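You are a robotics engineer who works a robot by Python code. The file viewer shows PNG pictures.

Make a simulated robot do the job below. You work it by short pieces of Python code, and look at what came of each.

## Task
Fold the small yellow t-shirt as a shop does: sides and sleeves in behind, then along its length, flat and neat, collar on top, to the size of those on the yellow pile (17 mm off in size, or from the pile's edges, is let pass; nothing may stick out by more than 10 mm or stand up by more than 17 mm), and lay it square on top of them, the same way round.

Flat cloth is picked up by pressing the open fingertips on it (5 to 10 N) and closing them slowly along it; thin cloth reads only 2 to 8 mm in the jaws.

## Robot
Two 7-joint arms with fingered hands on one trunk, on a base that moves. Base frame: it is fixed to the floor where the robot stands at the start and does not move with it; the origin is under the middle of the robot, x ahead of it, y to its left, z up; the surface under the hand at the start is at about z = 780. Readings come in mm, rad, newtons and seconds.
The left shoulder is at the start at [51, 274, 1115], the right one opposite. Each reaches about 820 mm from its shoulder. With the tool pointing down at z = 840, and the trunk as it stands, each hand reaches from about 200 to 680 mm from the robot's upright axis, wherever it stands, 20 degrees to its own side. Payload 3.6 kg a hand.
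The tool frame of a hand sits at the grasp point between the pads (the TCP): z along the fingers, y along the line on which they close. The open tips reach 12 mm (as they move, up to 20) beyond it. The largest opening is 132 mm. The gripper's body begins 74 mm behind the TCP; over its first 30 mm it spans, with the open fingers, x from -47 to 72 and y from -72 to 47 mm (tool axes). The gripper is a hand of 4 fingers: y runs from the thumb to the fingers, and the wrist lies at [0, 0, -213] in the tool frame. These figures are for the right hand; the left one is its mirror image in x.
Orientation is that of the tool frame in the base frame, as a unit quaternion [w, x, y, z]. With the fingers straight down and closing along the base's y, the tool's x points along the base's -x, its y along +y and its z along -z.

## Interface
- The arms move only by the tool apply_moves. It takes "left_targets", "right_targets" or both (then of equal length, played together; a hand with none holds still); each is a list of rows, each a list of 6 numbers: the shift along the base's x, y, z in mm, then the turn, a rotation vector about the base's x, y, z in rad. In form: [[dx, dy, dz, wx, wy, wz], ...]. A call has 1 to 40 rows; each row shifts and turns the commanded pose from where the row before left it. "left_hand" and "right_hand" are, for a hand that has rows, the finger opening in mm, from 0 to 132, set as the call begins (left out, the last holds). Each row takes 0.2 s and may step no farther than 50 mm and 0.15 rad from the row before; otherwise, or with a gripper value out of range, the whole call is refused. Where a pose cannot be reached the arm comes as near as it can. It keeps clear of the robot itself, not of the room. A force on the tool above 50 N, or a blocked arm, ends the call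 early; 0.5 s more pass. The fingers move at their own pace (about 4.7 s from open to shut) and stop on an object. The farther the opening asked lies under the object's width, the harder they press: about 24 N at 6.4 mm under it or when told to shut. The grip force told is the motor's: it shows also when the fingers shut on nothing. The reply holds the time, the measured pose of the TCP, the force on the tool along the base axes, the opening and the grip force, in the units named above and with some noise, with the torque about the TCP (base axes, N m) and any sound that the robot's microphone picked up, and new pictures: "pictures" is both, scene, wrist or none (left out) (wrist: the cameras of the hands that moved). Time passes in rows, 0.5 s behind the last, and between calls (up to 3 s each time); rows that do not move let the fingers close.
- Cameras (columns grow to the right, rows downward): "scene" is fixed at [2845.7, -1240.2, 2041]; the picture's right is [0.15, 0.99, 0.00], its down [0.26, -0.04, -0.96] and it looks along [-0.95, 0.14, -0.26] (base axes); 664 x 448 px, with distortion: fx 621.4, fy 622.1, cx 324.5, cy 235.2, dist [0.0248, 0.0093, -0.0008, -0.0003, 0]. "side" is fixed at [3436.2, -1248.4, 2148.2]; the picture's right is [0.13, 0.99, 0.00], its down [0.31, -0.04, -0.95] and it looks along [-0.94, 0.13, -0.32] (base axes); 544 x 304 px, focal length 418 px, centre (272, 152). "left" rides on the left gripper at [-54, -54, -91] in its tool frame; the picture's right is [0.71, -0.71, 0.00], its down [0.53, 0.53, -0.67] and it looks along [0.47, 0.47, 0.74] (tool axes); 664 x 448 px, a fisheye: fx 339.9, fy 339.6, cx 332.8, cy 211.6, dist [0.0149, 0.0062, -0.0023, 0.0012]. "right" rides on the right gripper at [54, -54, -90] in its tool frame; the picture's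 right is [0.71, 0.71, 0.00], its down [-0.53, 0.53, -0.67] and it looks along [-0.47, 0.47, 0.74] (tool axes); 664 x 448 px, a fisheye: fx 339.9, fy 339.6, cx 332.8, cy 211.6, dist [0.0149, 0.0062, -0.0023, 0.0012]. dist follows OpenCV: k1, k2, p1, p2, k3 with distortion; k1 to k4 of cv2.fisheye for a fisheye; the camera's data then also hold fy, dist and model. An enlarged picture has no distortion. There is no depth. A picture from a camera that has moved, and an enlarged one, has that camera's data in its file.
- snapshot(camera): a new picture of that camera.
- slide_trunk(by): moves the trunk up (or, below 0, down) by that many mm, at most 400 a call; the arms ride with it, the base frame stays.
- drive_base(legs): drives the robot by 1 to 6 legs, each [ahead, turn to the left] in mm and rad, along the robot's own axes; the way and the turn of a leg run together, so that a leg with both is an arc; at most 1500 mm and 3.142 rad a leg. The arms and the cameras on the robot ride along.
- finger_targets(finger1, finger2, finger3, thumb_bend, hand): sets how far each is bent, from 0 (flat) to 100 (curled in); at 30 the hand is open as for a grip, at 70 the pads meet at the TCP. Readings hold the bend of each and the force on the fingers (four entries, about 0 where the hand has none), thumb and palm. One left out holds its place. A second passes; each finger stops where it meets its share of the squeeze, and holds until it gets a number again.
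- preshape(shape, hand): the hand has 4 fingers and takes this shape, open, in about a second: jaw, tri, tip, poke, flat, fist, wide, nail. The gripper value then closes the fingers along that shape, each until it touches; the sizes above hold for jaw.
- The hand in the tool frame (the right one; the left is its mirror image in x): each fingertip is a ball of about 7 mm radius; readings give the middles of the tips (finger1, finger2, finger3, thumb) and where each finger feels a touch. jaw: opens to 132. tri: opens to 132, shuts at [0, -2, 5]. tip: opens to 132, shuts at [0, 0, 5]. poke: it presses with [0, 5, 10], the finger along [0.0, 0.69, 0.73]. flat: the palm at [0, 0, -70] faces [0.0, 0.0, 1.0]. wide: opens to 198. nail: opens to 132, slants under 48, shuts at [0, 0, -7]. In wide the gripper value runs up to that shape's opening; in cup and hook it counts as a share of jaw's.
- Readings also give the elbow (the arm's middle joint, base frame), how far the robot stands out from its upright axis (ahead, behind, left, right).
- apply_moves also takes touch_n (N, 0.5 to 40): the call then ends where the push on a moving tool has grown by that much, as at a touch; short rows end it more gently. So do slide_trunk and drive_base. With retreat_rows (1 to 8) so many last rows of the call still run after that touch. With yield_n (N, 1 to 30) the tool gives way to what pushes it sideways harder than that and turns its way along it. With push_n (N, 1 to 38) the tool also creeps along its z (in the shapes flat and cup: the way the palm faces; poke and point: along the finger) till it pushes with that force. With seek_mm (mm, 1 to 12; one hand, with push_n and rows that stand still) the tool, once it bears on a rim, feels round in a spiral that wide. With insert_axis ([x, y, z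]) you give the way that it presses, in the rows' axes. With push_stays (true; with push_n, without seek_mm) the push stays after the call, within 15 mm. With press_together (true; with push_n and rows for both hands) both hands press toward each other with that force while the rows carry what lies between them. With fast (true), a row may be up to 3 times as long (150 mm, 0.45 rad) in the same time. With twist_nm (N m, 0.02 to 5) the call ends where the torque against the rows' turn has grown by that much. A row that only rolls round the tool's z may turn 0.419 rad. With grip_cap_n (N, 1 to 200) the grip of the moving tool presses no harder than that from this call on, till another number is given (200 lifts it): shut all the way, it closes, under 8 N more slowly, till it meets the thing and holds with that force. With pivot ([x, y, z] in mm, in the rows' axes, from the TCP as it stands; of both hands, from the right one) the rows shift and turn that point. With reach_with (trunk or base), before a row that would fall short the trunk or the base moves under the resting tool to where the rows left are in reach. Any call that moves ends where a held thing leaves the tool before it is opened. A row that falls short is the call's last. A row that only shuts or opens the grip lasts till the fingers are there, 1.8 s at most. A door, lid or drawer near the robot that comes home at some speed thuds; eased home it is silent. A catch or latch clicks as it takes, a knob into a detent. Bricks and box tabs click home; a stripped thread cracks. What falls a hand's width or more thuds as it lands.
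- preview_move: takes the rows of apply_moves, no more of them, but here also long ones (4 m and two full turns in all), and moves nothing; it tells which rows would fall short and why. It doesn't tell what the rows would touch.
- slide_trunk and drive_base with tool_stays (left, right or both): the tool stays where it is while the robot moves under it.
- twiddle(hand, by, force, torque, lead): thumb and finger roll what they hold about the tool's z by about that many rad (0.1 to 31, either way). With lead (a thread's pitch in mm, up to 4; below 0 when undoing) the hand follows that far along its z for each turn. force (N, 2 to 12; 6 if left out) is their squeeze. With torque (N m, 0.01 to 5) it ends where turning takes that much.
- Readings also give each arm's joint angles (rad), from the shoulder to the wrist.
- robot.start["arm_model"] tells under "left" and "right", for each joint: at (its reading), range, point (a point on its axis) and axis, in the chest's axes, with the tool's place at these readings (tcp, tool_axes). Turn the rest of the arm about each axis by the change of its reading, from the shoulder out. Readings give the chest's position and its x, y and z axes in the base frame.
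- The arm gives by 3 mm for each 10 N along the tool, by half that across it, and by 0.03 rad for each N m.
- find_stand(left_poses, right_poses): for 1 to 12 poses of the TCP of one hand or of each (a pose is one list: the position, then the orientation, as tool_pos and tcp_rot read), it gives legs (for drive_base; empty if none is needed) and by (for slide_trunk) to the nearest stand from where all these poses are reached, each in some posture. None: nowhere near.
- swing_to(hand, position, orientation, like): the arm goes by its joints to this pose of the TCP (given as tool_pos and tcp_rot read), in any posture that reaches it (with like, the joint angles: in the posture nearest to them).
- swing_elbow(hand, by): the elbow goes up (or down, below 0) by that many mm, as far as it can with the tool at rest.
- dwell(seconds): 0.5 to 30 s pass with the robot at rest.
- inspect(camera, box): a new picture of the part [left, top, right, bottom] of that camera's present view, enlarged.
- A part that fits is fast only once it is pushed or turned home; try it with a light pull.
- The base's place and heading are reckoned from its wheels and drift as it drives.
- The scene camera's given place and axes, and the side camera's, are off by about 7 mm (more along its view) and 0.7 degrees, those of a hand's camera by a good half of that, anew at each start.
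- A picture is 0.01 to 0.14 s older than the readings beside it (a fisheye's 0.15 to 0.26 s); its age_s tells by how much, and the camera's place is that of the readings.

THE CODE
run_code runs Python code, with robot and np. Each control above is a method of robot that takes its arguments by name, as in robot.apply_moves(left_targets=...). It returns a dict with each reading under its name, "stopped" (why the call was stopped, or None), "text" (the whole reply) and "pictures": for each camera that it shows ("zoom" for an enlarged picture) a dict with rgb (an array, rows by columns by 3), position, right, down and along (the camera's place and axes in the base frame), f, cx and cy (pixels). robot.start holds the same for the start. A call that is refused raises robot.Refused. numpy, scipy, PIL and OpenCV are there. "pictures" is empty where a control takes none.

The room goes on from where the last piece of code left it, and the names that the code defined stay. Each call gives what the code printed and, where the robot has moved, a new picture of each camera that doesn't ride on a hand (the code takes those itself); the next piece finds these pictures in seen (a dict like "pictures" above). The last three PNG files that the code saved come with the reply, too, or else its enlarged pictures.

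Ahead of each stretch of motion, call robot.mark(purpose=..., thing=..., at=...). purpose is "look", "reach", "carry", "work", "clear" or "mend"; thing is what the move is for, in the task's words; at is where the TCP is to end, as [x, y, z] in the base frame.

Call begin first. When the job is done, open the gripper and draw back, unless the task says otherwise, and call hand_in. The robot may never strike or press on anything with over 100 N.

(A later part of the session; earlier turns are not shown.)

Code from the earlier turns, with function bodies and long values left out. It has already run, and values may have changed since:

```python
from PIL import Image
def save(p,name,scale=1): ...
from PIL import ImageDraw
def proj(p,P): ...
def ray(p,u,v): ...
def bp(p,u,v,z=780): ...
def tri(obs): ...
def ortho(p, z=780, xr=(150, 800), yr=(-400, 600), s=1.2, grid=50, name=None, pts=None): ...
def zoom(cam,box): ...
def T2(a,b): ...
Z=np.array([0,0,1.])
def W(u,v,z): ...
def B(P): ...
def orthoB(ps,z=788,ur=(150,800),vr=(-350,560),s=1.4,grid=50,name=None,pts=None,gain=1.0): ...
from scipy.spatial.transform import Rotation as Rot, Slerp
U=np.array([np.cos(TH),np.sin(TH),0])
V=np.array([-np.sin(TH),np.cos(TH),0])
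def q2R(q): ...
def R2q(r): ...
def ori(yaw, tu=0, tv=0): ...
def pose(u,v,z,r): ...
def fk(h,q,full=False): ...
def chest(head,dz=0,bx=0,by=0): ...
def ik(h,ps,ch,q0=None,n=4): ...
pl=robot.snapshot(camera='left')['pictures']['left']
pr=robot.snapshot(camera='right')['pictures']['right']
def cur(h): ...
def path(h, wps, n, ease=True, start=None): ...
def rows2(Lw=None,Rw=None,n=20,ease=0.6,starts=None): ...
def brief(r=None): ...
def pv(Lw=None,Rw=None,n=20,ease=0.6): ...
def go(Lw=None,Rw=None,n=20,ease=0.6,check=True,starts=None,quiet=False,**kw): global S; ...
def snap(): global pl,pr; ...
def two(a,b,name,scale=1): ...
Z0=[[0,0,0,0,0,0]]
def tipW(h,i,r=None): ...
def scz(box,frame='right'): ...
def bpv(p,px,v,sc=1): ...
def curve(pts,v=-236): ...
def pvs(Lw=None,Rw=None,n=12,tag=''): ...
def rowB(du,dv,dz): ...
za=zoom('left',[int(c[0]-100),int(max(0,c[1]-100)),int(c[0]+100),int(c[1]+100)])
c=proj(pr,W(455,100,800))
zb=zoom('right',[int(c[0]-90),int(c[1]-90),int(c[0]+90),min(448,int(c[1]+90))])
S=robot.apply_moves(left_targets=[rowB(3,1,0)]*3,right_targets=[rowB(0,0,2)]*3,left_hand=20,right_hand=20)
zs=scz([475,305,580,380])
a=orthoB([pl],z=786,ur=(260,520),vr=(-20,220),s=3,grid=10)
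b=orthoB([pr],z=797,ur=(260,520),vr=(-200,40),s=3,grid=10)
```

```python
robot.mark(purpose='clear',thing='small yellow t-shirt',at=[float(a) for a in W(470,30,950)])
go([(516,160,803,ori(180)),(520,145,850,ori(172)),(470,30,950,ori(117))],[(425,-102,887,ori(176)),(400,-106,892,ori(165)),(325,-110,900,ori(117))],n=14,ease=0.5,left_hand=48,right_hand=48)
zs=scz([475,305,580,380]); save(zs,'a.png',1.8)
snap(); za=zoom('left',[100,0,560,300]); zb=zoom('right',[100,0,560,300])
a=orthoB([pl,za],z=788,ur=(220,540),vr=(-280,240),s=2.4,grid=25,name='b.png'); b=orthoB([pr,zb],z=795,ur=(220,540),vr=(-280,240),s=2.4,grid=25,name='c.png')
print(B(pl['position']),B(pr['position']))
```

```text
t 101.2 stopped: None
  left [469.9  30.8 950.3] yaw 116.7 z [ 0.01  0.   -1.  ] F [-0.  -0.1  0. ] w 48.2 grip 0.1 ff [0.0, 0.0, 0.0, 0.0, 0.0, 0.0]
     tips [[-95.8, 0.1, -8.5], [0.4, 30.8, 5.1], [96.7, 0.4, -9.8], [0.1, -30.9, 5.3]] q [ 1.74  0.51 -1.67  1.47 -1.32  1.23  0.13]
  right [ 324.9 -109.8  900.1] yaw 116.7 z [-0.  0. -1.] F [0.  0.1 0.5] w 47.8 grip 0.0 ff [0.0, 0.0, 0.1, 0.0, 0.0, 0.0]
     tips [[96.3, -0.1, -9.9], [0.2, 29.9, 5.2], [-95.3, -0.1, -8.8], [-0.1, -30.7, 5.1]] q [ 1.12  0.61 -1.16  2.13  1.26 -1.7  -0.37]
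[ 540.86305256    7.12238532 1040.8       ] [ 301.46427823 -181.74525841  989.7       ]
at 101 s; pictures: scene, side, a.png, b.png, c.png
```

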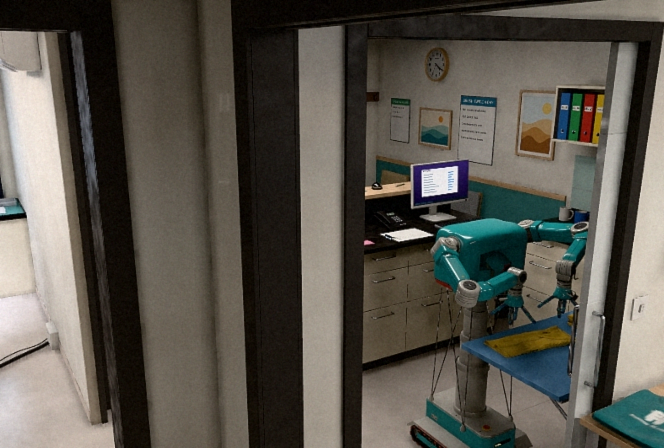

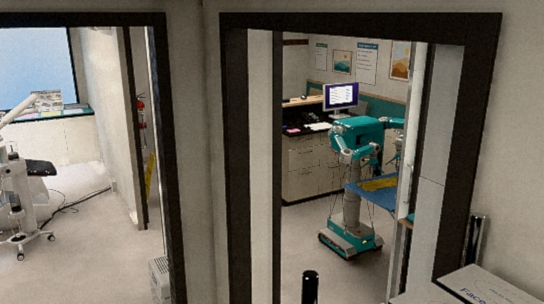

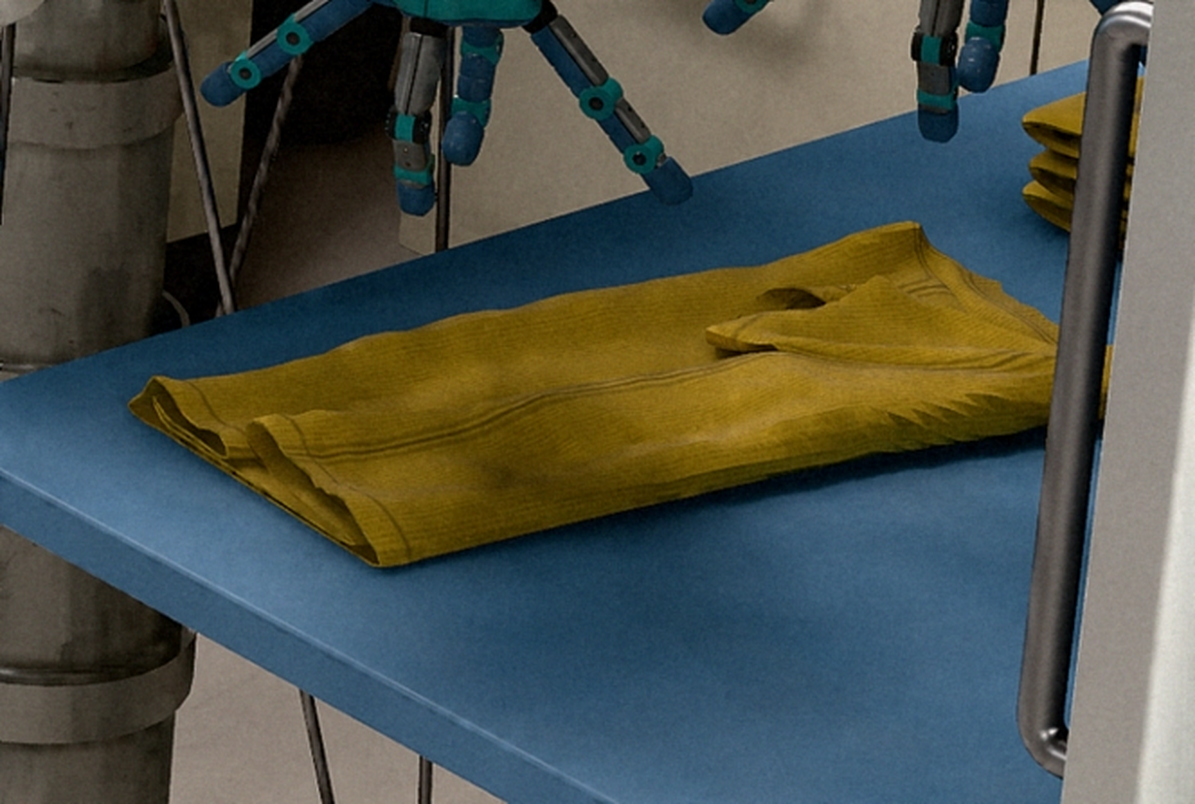

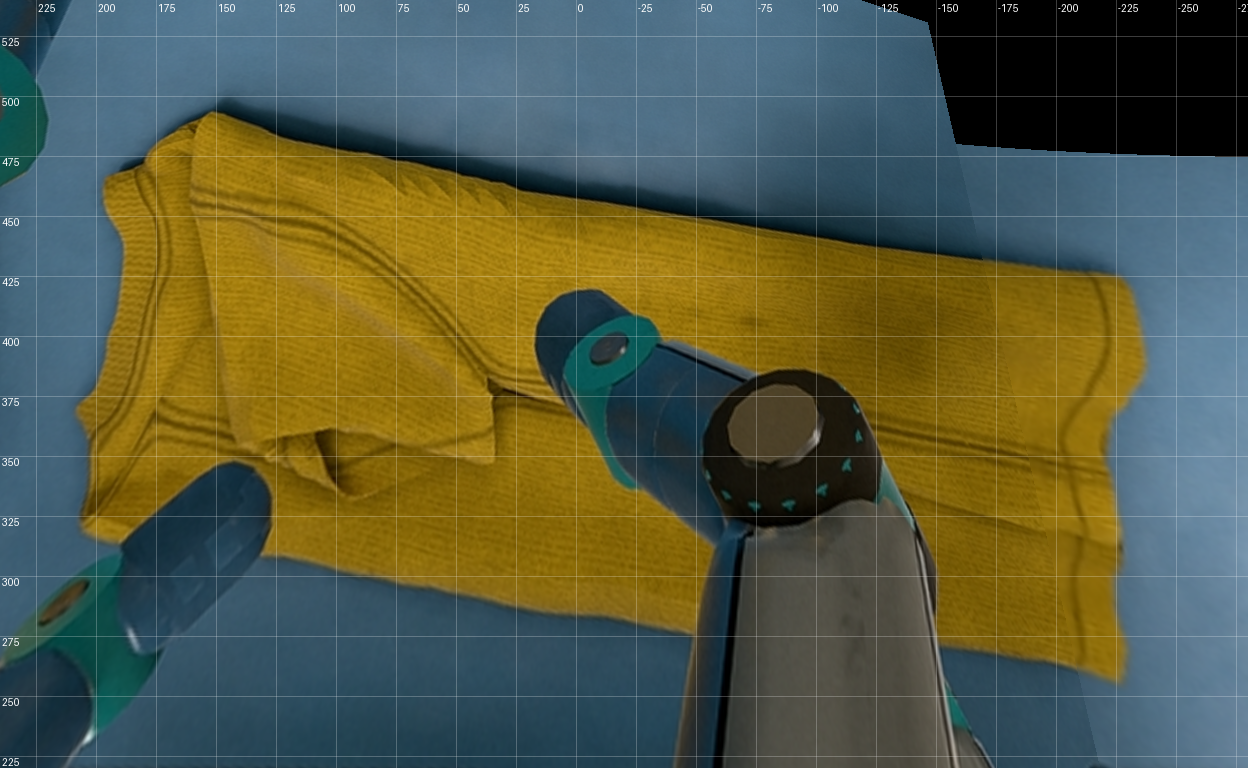

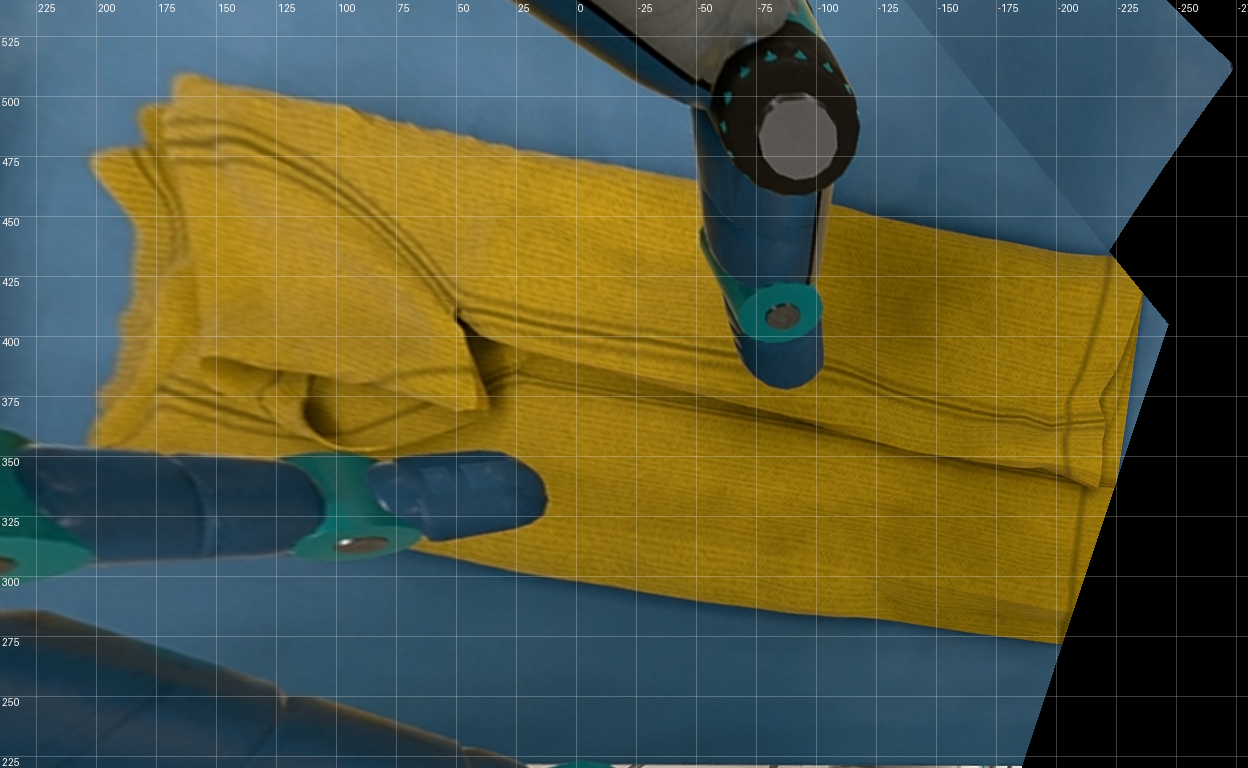

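```python
AS=np.radians(-8.0)   # strip axes: a along it (hem to collar), b across
def UV(a,b): return (b*np.cos(AS)-a*np.sin(AS), b*np.sin(AS)+a*np.cos(AS))
def AB(u,v): return (-u*np.sin(AS)+v*np.cos(AS), u*np.cos(AS)+v*np.sin(AS))
def sw(a,b,z,r=None): return (*UV(a,b),z,r)
robot.mark(purpose='reach',thing='small yellow t-shirt (hem corners)',at=[float(x) for x in W(*UV(-134,436),790)])
S=robot.drive_base(legs=[[0,-0.34]]); brief(); print(S['robot x, y, heading'])
pvs([sw(-134,436,860,ori(96)),sw(-134,436,792,ori(96))],[sw(-134,314,868,ori(96)),sw(-134,314,800,ori(96))])
snap(); za=zoom('left',[100,0,560,300]); zb=zoom('right',[100,0,560,300])
a=orthoB([pl,za],z=785,ur=(220,540),vr=(-300,220),s=2.4,grid=25,name='b.png'); b=orthoB([pr,zb],z=794,ur=(220,540),vr=(-300,220),s=2.4,grid=25,name='c.png')
print(B(pl['position']),B(pr['position']))
```

```text
t 103.2 stopped: None
  left [ 460.9 -116.4  949.9] yaw 96.8 z [ 0.01 -0.   -1.  ] F [-0.3 -0.4  0. ] w 48.2 grip 0.0 ff [0.0, 0.0, 0.1, 0.0, 0.0, 0.0]
     tips [[-95.8, 0.1, -8.5], [0.4, 30.8, 5.1], [96.7, 0.4, -9.8], [0.9, -31.6, 4.5]] q [ 1.74  0.51 -1.67  1.47 -1.32  1.23  0.13]
  right [ 276.1 -198.6  899.5] yaw 96.8 z [ 0.  0. -1.] F [0.2 0.  0. ] w 47.8 grip 0.0 ff [0.0, 0.1, 0.0, 0.0, 0.1, 0.0]
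     tips [[96.3, -0.1, -9.9], [0.2, 29.9, 5.2], [-95.3, -0.1, -8.8], [-0.1, -30.7, 5.1]] q [ 1.11  0.61 -1.16  2.13  1.26 -1.7  -0.38]
[2.7, -3.6, 0.04]
 every row is in reach
[ 519.49373001 -163.14262005 1040.5       ] [ 229.32665094 -258.08242321  989.2       ]
at 103 s; pictures: scene, side, b.png, c.png
```

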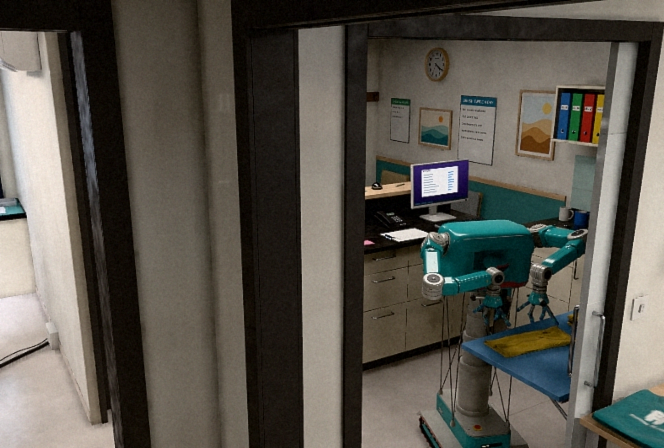

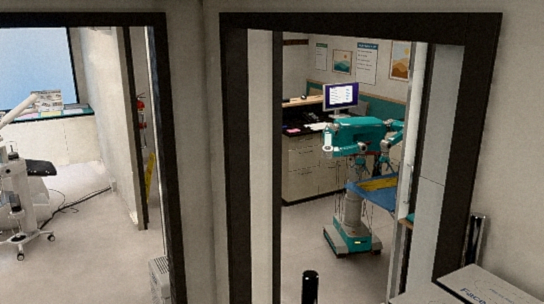

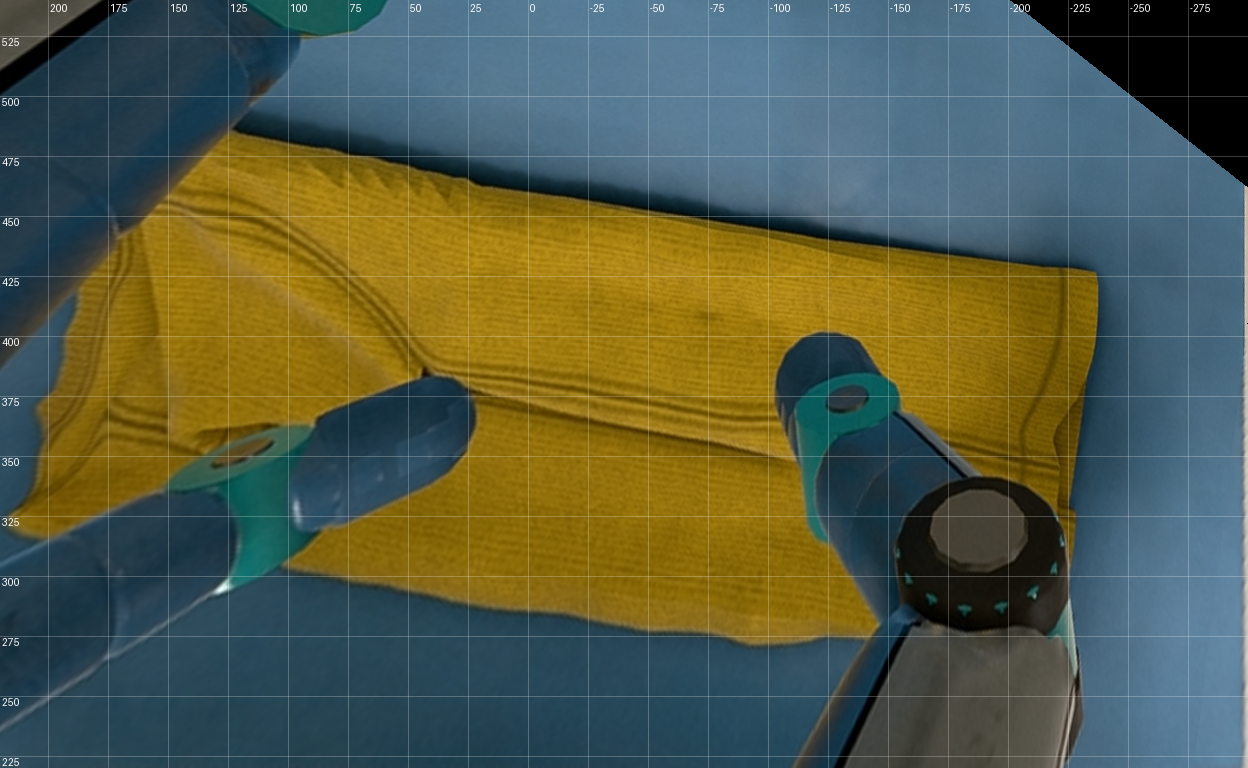

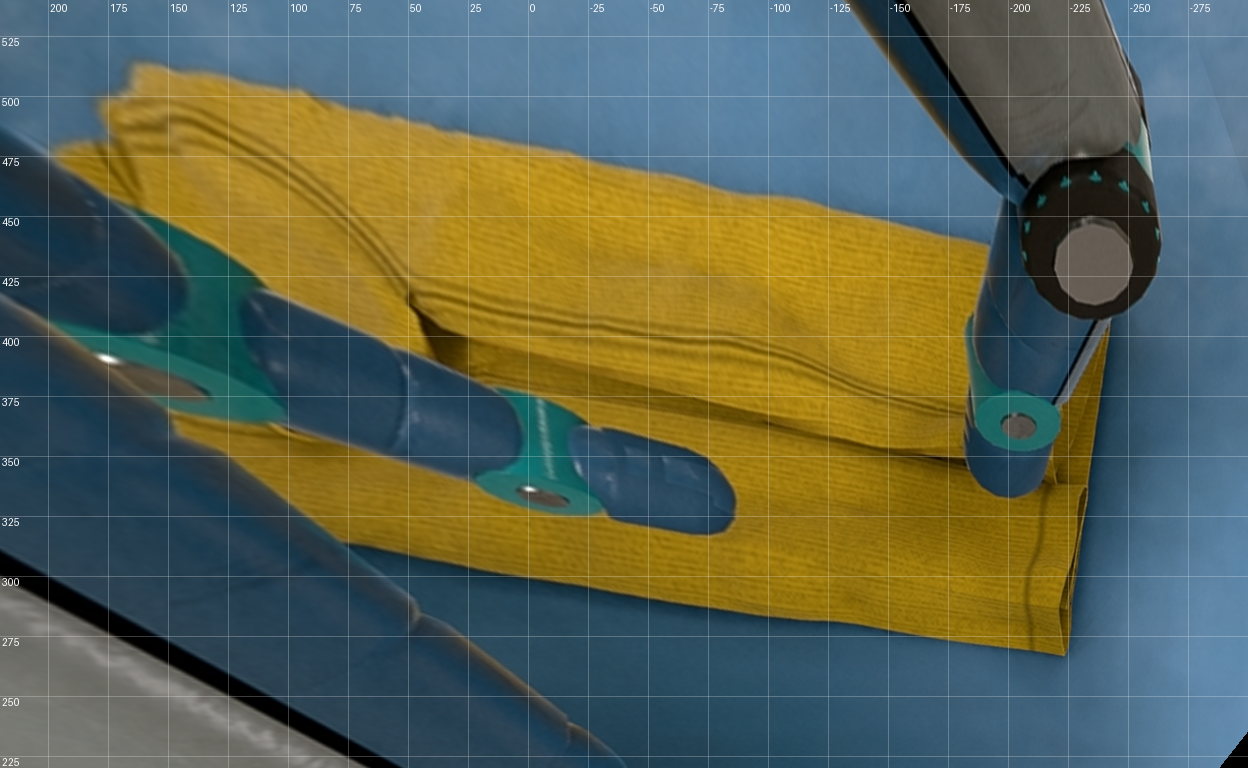

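```python
def overlay(h,p,sc=1.35):
    I=Image.fromarray(np.asarray(p['rgb']).astype(np.uint8)); I=I.resize((int(I.width*sc),int(I.height*sc)),Image.LANCZOS); D=ImageDraw.Draw(I)
    for i in range(4):
        P=tipW(h,i); d=P-p['position']; d/=np.linalg.norm(d); e1=np.cross(d,[0,0,1.]); e1/=np.linalg.norm(e1); e2=np.cross(d,e1)
        t=np.linspace(0,2*np.pi,30); C=P+7*(np.cos(t)[:,None]*e1+np.sin(t)[:,None]*e2)
        uv=(proj(p,C)+.5)*sc
        D.line([tuple(q) for q in uv],fill=(255,0,0),width=1)
    return I
two(overlay('left',pl),overlay('right',pr),'a.png')
```

```text
at 103 s; pictures: a.png
```

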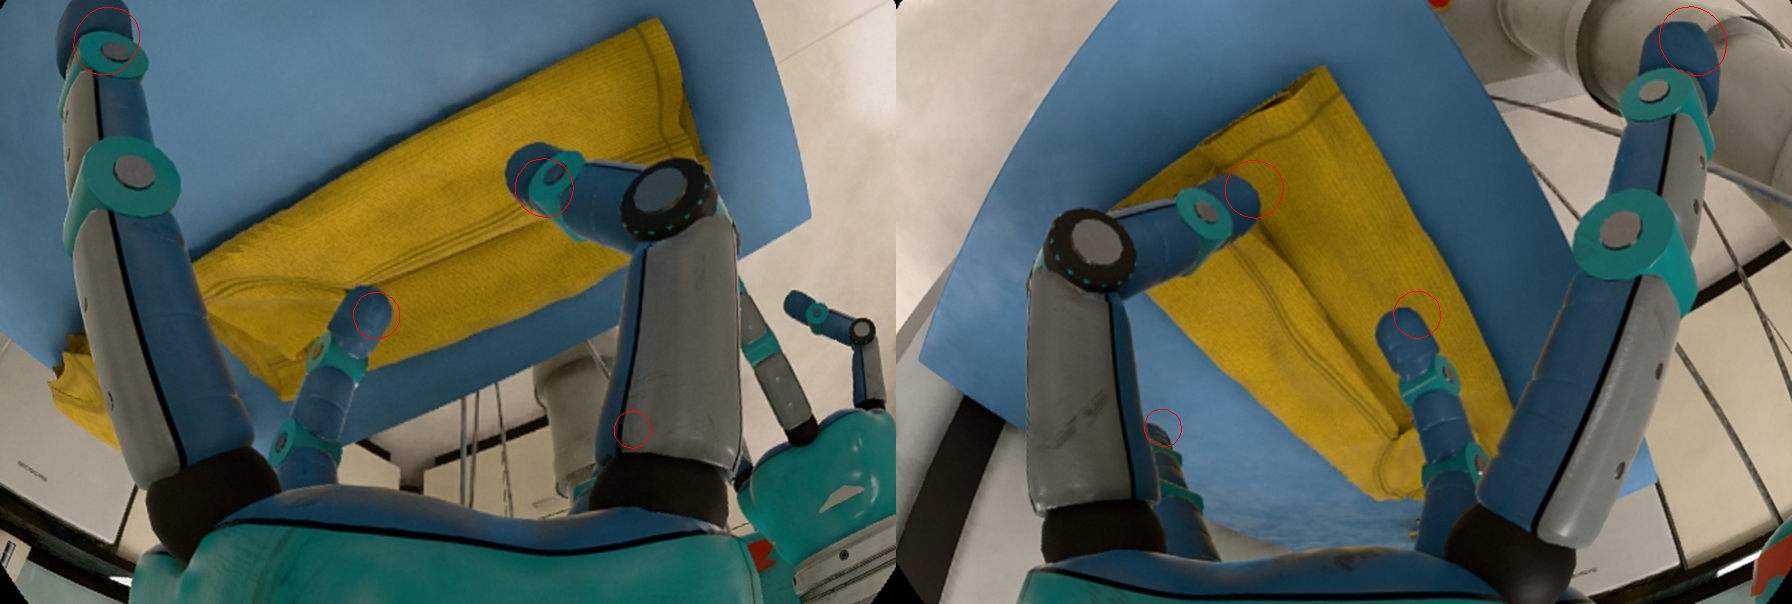

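```python
CC={'left':(2.0,3.3),'right':(4.7,-3.8)}
def fixc(h,p):
    p=dict(p); p['position']=np.asarray(p['position'])+CC[h][0]*np.asarray(p['right'])+CC[h][1]*np.asarray(p['down']); return p
def snap():
    global pl,pr
    pl=fixc('left',robot.snapshot(camera='left')['pictures']['left']); pr=fixc('right',robot.snapshot(camera='right')['pictures']['right'])
def zoom(cam,box):
    p=robot.inspect(camera=cam,box=box)['pictures']['zoom']; return fixc(cam,p) if cam in CC else p
def orthoS(ps,z,br,ar,s=2.4,grid=25,name=None,pts=None,gain=1.0):
    global U,V
    U0,V0=U,V
    U=np.cos(AS)*U0+np.sin(AS)*V0; V=-np.sin(AS)*U0+np.cos(AS)*V0
    try: return orthoB(ps,z=z,ur=br,vr=ar,s=s,grid=grid,name=name,pts=pts,gain=gain)
    finally: U,V=U0,V0
def tipsS(h): return [AB(*B(tipW(h,i))[:2])[::-1] for i in range(4)]
go([sw(-122,440,880,ori(100)),sw(-134.5,434.5,806,ori(100))],[sw(-146,306,858,ori(100)),sw(-143.5,308.5,815,ori(100))],n=9)
snap(); two(pl,pr,'a.png',1.35)
a=orthoS([pl],784,(280,480),(-220,-40),s=3.6,grid=10,pts=tipsS('left')); b=orthoS([pr],793,(270,470),(-220,-40),s=3.6,grid=10,pts=tipsS('right')); two(a,b,'b.png')
save(scz([475,310,545,365]),'c.png',1.7)
```

```text
t 105.3 stopped: stopped in row 9 (right hand): the force on the tool passed its limit at 54 N (the readings are from after the stop) (hand on the other arm); the commanded pose is now the measured one
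  left [ 422.9 -177.1  845.2] yaw 93.2 z [-0.05  0.01 -1.  ] F [-1.1  1.9  0.1] w 48.3 grip 0.0 ff [0.1, 0.0, 0.1, 0.1, 0.1, 0.1]
     tips [[-95.8, 0.1, -8.5], [0.4, 30.8, 5.1], [98.9, 0.4, -12.7], [0.9, -31.6, 4.5]] q [ 1.58  0.19 -1.71  1.16 -1.37  1.16  0.04]
  right [ 274.4 -202.7  819.2] yaw 95.4 z [-0.04  0.02 -1.  ] F [ 0.6 -2.2  0.3] w 48.0 grip 0.0 ff [0.0, 0.0, 0.0, 0.0, 0.0, 0.0]
     tips [[96.3, -0.1, -9.9], [0.2, 29.9, 5.2], [-98.9, -0.1, -12.5], [-0.1, -30.7, 5.1]] q [ 0.99  0.59 -1.28  2.    1.12 -1.57 -0.45]
at 105 s; hardest force stop 54 N; pictures: scene, side, a.png, b.png, c.png
```

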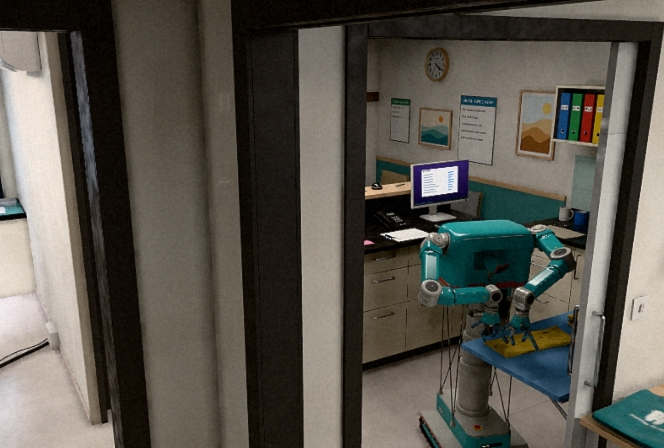

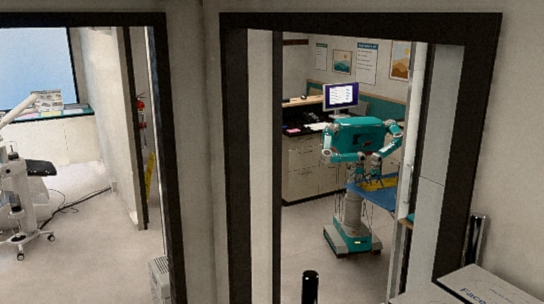

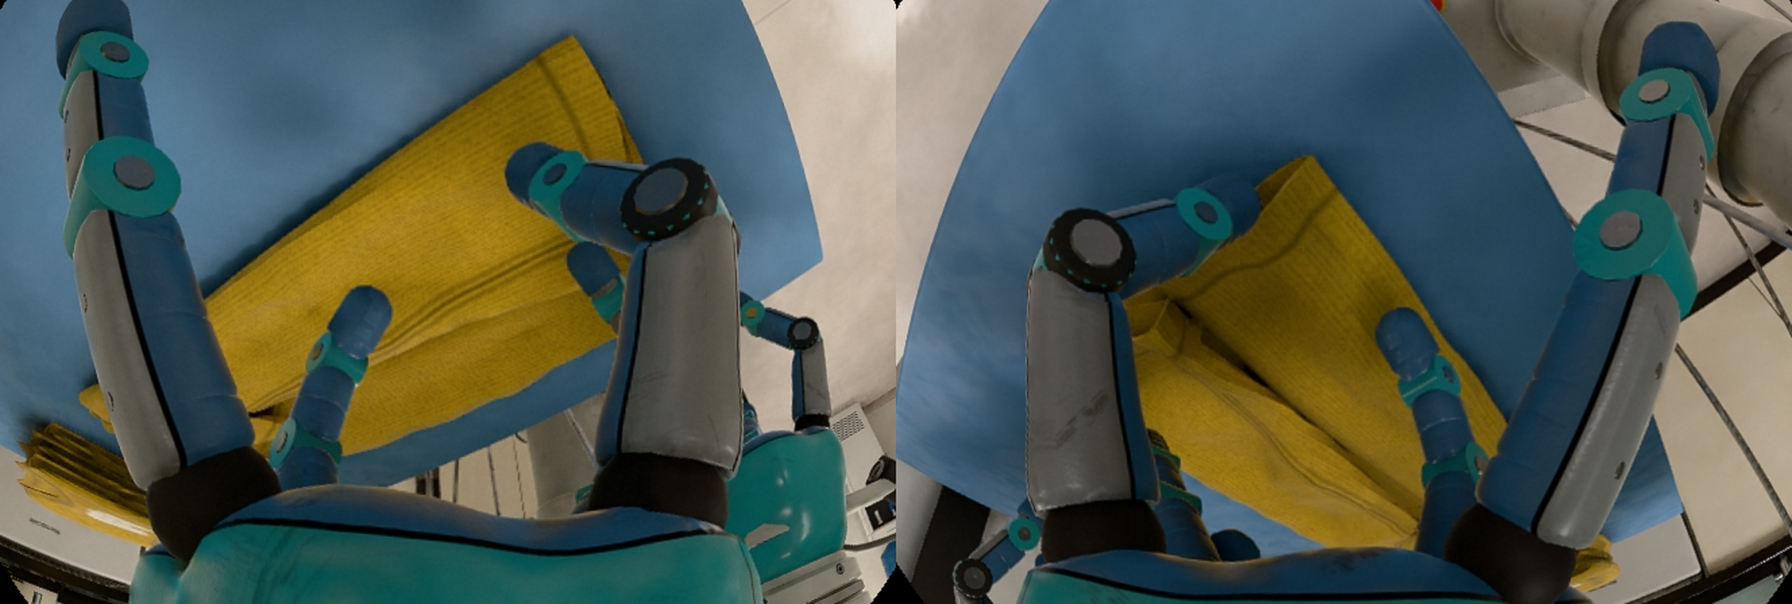

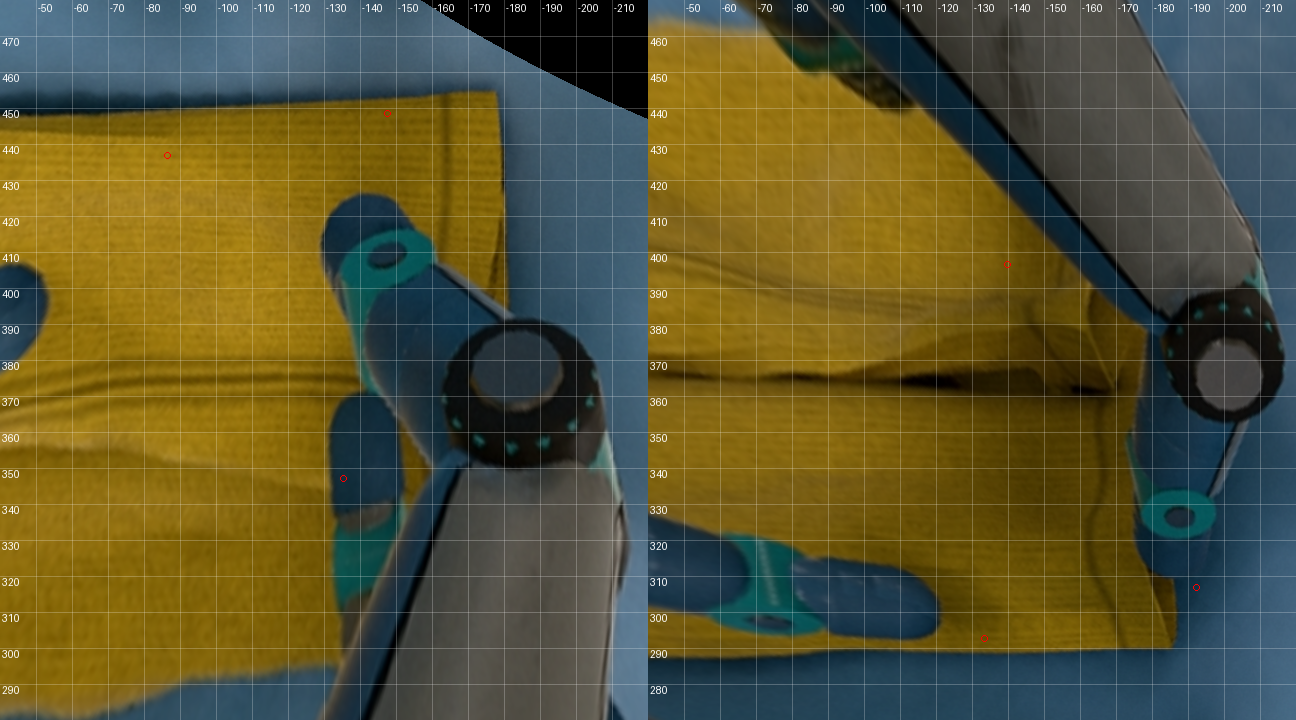

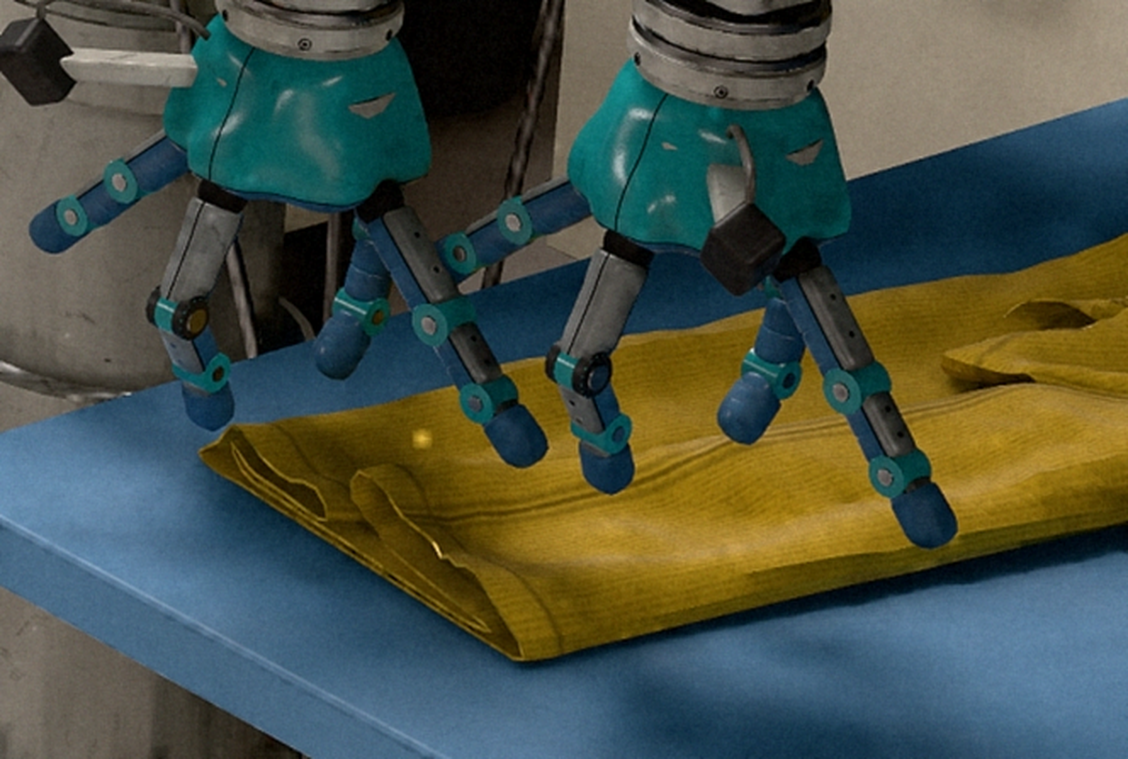

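```python
AH=W(*UV(1,0),0); BH=W(*UV(0,1),0)
OFFR=8*AH+2*BH-9*Z      # right arm's told frame -> left arm's
def caps(h,P,Rm,w,side=96):
    m=-1 if h=='left' else 1; t=w/2+7; sz=-9 if side>85 else 4
    c=[('f+x',(33,0,-76),(side,0,sz),9.5),('f-x',(-33,0,-76),(-side,0,sz),9.5)]
    for s,n in ((1,'f2'),(-1,'th')):
        k=(0,s*(30+0.55*t),-32); c+=[(n+'a',(0,s*33,-76),k,10),(n+'b',k,(0,s*t,5),9)]
    c+=[('palm',(0,0,-105),(0,0,-120),47),('neck',(0,0,-120),(0,0,-170),40),('wrist',(0,0,-205),(0,0,-220),50),('cam',(m*30,-30,-115),(m*58,-58,-100),17)]
    o=OFFR if h=='right' else 0
    return [(n,P+o+Rm.apply(a),P+o+Rm.apply(b),r) for n,a,b,r in c]
tt=np.linspace(0,1,15)[:,None]
def clear(PL,RL,PR,RR,w=48,side=96):
    best=(1e9,)
    for n1,a,b,r in caps('left',PL,RL,w,side):
        A=a+(b-a)*tt
        for n2,c,d,s in caps('right',PR,RR,w,side):
            D=np.linalg.norm(A[:,None]-(c+(d-c)*tt)[None],axis=2).min()-r-s
            if D<best[0]: best=(round(float(D),1),n1,n2)
    return best
def pathclear(Lw,Rw,n=20,ease=0.6,w=48,side=96,show=True):
    a=rows2(Lw,Rw,n,ease); P={h:np.array(S[h+'_tool_pos']) for h in('left','right')}; Rm={h:q2R(S[h+'_tcp_rot']) for h in P}; out=[]
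    for i in range(n+1):
        if i:
            for h in P:
                if h+'_targets' in a:
                    r=a[h+'_targets'][i-1]; P[h]=P[h]+r[:3]; Rm[h]=Rot.from_rotvec(r[3:])*Rm[h]
        out.append(clear(P['left'],Rm['left'],P['right'],Rm['right'],w,side))
    if show: print([o[0] for o in out],min(out),out[-1])
    return out
print(AB(*cur('left')[0][:2]),AB(*cur('right')[0][:2]))
for y in (62,58,54):
    Lw=[sw(-116,444,842,ori(78)),sw(-135,435,806,ori(y))]; Rw=[sw(-162,300,826,ori(78)),sw(-143.5,307,815,ori(y))]
    pathclear(Lw,Rw,n=12)
```

```text
(np.float64(-116.53330894046032), np.float64(443.41604380918295)) (np.float64(-162.56052291484303), np.float64(299.9328197941212))
[-9.9, -6.9, -2.1, 4.1, 11.3, 19.3, 24.1, 20.7, 16.4, 12.7, 9.1, 6.3, 4.5] (-9.9, 'f+x', 'f-x') (4.5, 'f+x', 'f2b')
[-9.9, -6.6, -1.1, 5.8, 13.9, 22.6, 22.5, 18.7, 14.7, 11.6, 8.7, 6.3, 4.7] (-9.9, 'f+x', 'f-x') (4.7, 'f+x', 'f2b')
[-9.9, -6.2, -0.1, 7.4, 16.5, 24.6, 21.0, 17.4, 14.0, 11.6, 9.9, 8.2, 7.1] (-9.9, 'f+x', 'f-x') (7.1, 'thb', 'f-x')
at 105 s; pictures: none, as the robot has not moved
```

```python
Lw=[sw(-115,444,841,ori(80)),sw(-124,440,824,ori(70)),sw(-133,436,806,ori(69))]; Rw=[sw(-163,300,824,ori(80)),sw(-154,303,821,ori(70)),sw(-145,306.5,815,ori(69))]
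o=pathclear(Lw,Rw,n=12)
robot.mark(purpose='mend',thing='part the hands and go on to the hem of the small yellow t-shirt',at=[float(x) for x in W(*UV(-133,436),806)])
if o[-1][0]>5 and min(x[0] for x in o[4:])>3:
    go(Lw,Rw,n=12,touch_n=8)
    snap(); two(pl,pr,'a.png',1.35)
    a=orthoS([pl],784,(280,480),(-220,-40),s=3.6,grid=10,pts=tipsS('left')); b=orthoS([pr],793,(270,470),(-220,-40),s=3.6,grid=10,pts=tipsS('right')); two(a,b,'b.png')
    save(scz([475,310,545,365]),'c.png',1.7)
```

```text
[-9.9, -6.6, -1.5, 5.1, 12.4, 20.5, 24.0, 19.3, 15.2, 12.6, 10.8, 9.7, 9.2] (-9.9, 'f+x', 'f-x') (9.2, 'thb', 'f-x')
t 108.6 stopped: None
  left [ 414.4 -192.4  807.1] yaw 70.4 z [ 0.01 -0.01 -1.  ] F [-0.3 -0.2  0.1] w 48.3 grip 0.1 ff [0.0, 0.0, 0.0, 0.1, 0.0, 0.0]
     tips [[-95.8, 0.1, -8.5], [0.4, 30.8, 5.1], [94.2, -0.5, -6.8], [0.9, -31.6, 4.5]] q [ 1.53  0.1  -1.75  1.09 -1.47  1.1  -0.3 ]
  right [ 283.1 -186.4  815.1] yaw 69.4 z [ 0.   -0.01 -1.  ] F [0.2 0.3 0.3] w 48.0 grip 0.0 ff [0.1, 0.0, 0.0, 0.0, 0.0, 0.0]
     tips [[96.3, -0.1, -9.9], [0.2, 29.9, 5.2], [-89.9, -0.2, -4.3], [-0.1, -30.7, 5.1]] q [ 0.95  0.51 -1.24  1.97  1.02 -1.65  0.  ]
at 109 s; pictures: scene, side, a.png, b.png, c.png
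```

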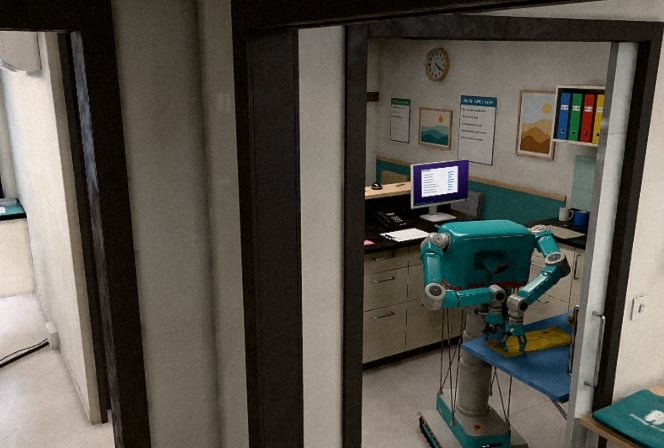

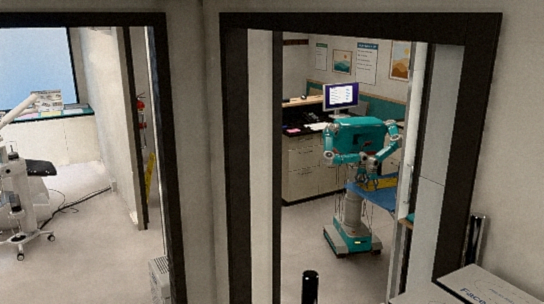

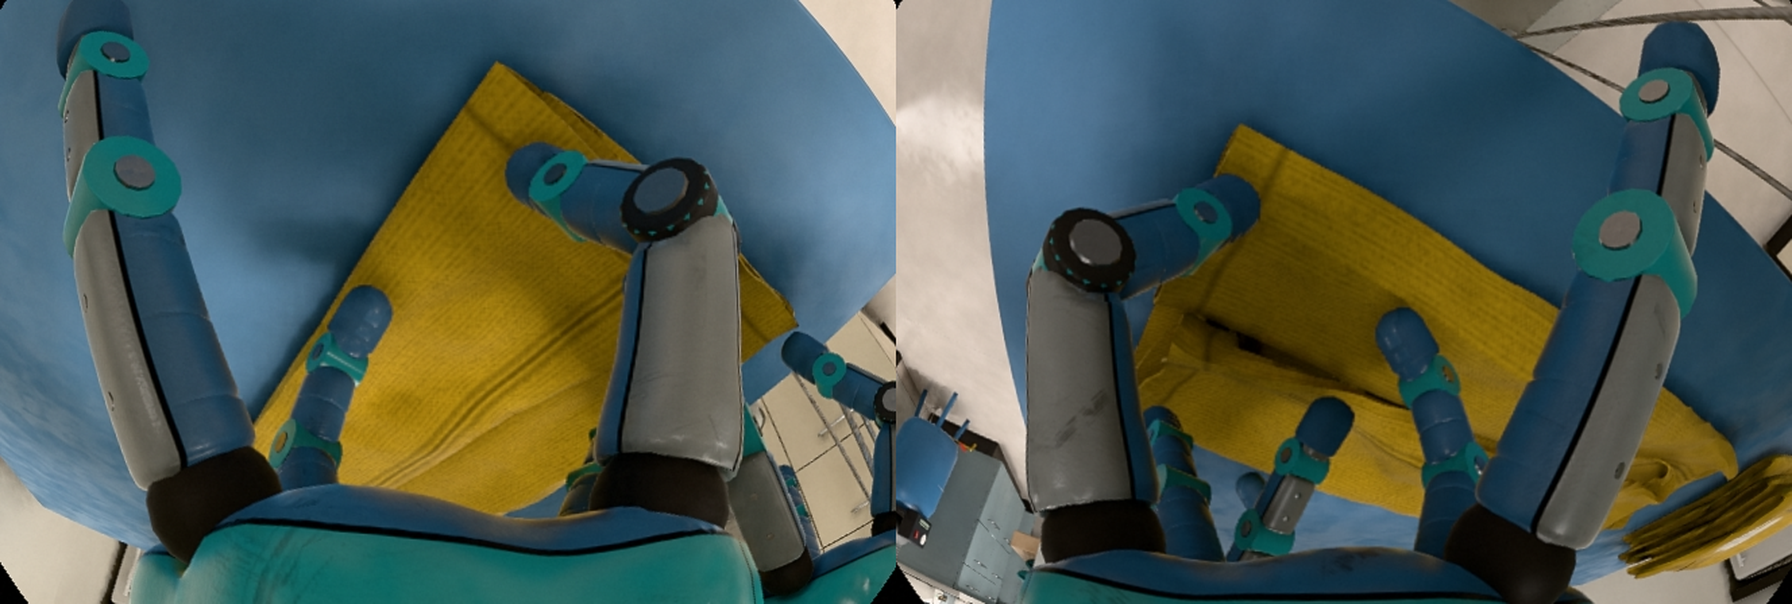

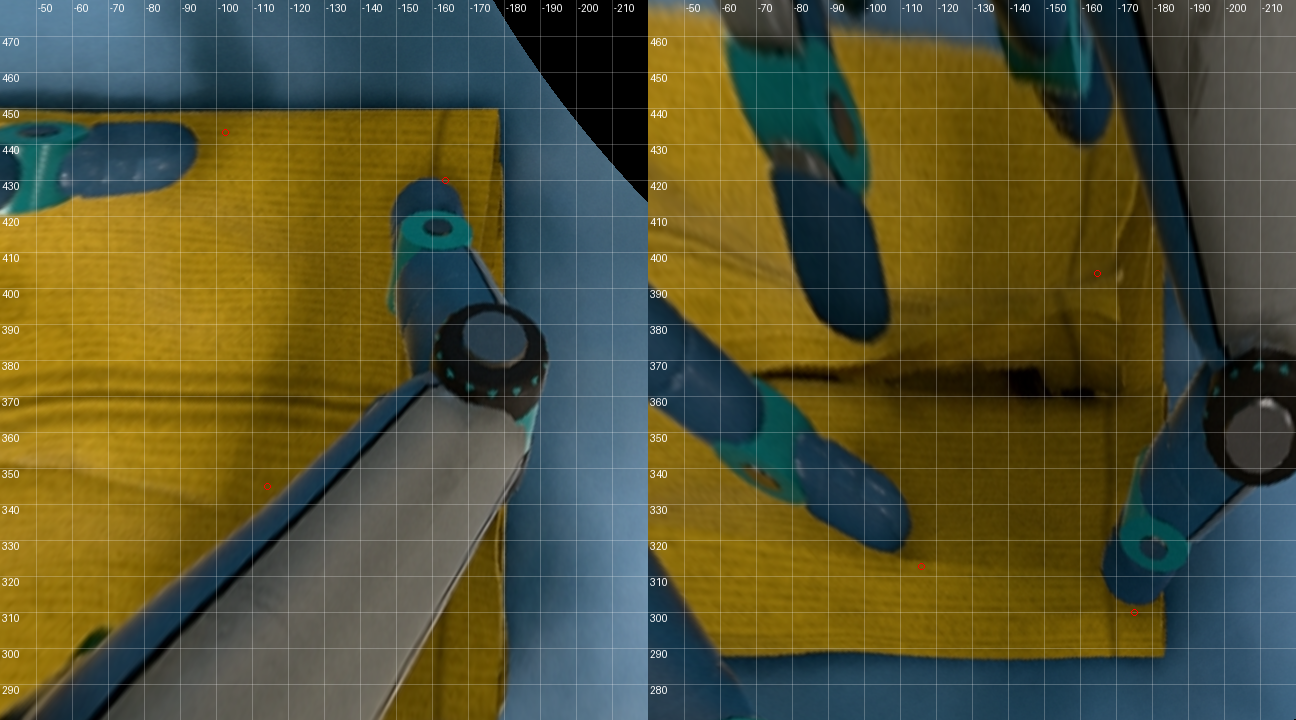

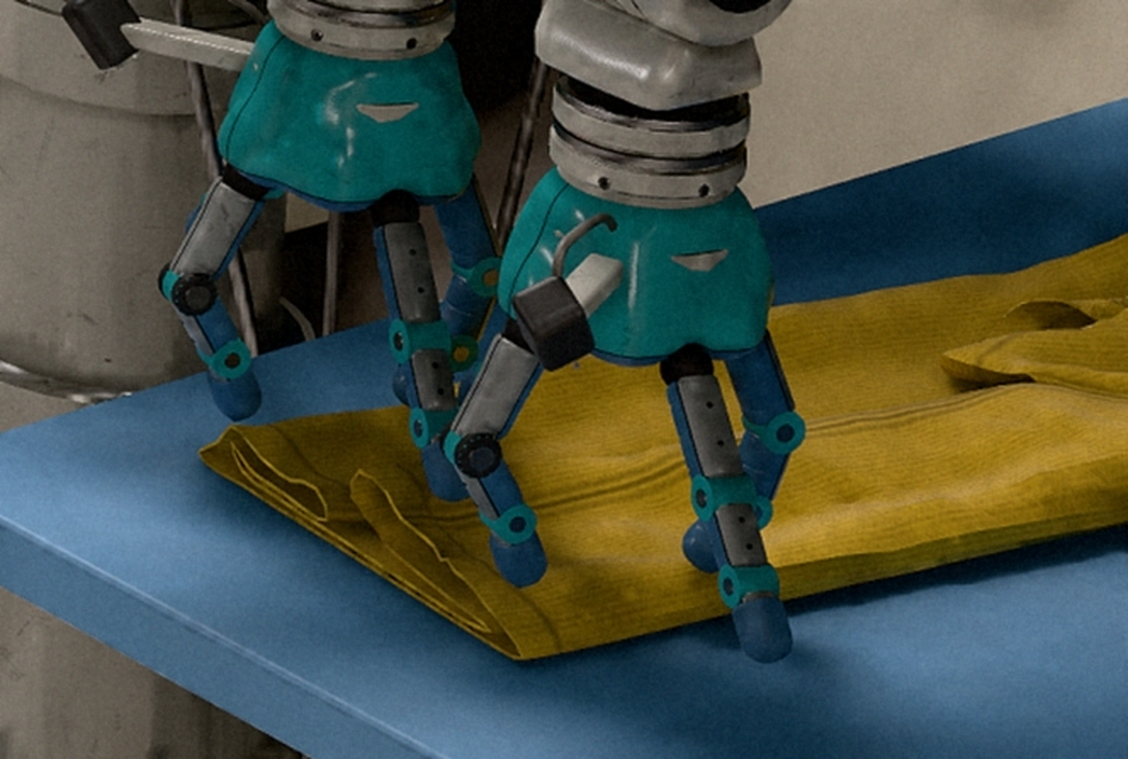

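```python
Lw=[sw(-134.5,433.5,792.5,ori(68))]; Rw=[sw(-143.5,306.5,801.5,ori(68))]
o=pathclear(Lw,Rw,n=4)
robot.mark(purpose='work',thing='small yellow t-shirt: pinch the hem',at=[float(x) for x in W(*UV(-134.5,433.5),789)])
go(Lw,Rw,n=4,quiet=True)
S=robot.apply_moves(left_targets=Z0*5,right_targets=Z0*5,push_n=7); brief()
if S['stopped'] is None:
    S=robot.apply_moves(left_targets=Z0*14,right_targets=Z0*14,push_n=7,left_hand=0,right_hand=0,grip_cap_n=7); brief()
snap(); two(pl,pr,'a.png',1.35)
save(scz([475,310,545,365]),'c.png',1.7)
```

```text
[10.9, 10.2, 9.0, 7.8, 7.2] (7.2, 'thb', 'f-x') (7.2, 'thb', 'f-x')
t 111.4 stopped: None
  left [ 410.8 -193.9  791.5] yaw 67.6 z [ 0. -0. -1.] F [ 0.4 -0.5  7.8] w 48.3 grip 0.0 ff [0.0, 0.0, 0.0, 0.0, 0.0, 0.0]
     tips [[-95.8, 0.1, -8.5], [0.4, 30.8, 5.1], [94.2, -0.5, -6.8], [-0.2, -30.1, 4.9]] q [ 1.5   0.07 -1.75  1.03 -1.47  1.1  -0.38]
  right [ 283.8 -184.   798.7] yaw 68.1 z [ 0.01 -0.   -1.  ] F [ 0.3 -0.8  8.8] w 47.0 grip 0.0 ff [0.0, 0.0, 0.0, 0.1, 0.1, 0.1]
     tips [[96.3, -0.1, -9.9], [0.2, 29.9, 5.2], [-89.9, -0.2, -4.3], [-0.7, -30.8, 5.7]] q [ 0.92  0.5  -1.25  1.94  0.99 -1.61  0.  ]
t 116.5 stopped: None
  left [ 409.9 -194.2  791.6] yaw 67.5 z [-0.  0. -1.] F [-1.3 -1.1  7.1] w 1.9 grip 6.6 ff [0.1, 0.0, 0.1, 0.1, 0.0, 0.0]
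     tips [[-75.4, 0.4, 4.4], [-0.5, 8.3, 5.6], [82.3, 0.1, 1.1], [-0.4, -8.4, 4.9]] q [ 1.5   0.06 -1.75  1.03 -1.47  1.1  -0.38]
  right [ 283.9 -183.6  798.8] yaw 68.2 z [ 0.    0.01 -1.  ] F [-0.1  0.7  7.3] w 3.8 grip 7.1 ff [0.1, 0.1, 0.0, 0.0, 0.0, 0.0]
     tips [[77.5, -0.2, 2.3], [-0.3, 13.5, 4.9], [-85.7, 0.2, -0.1], [0.0, -3.1, 6.2]] q [ 0.92  0.5  -1.25  1.93  1.   -1.61 -0.  ]
at 117 s; pictures: scene, side, a.png, c.png
```

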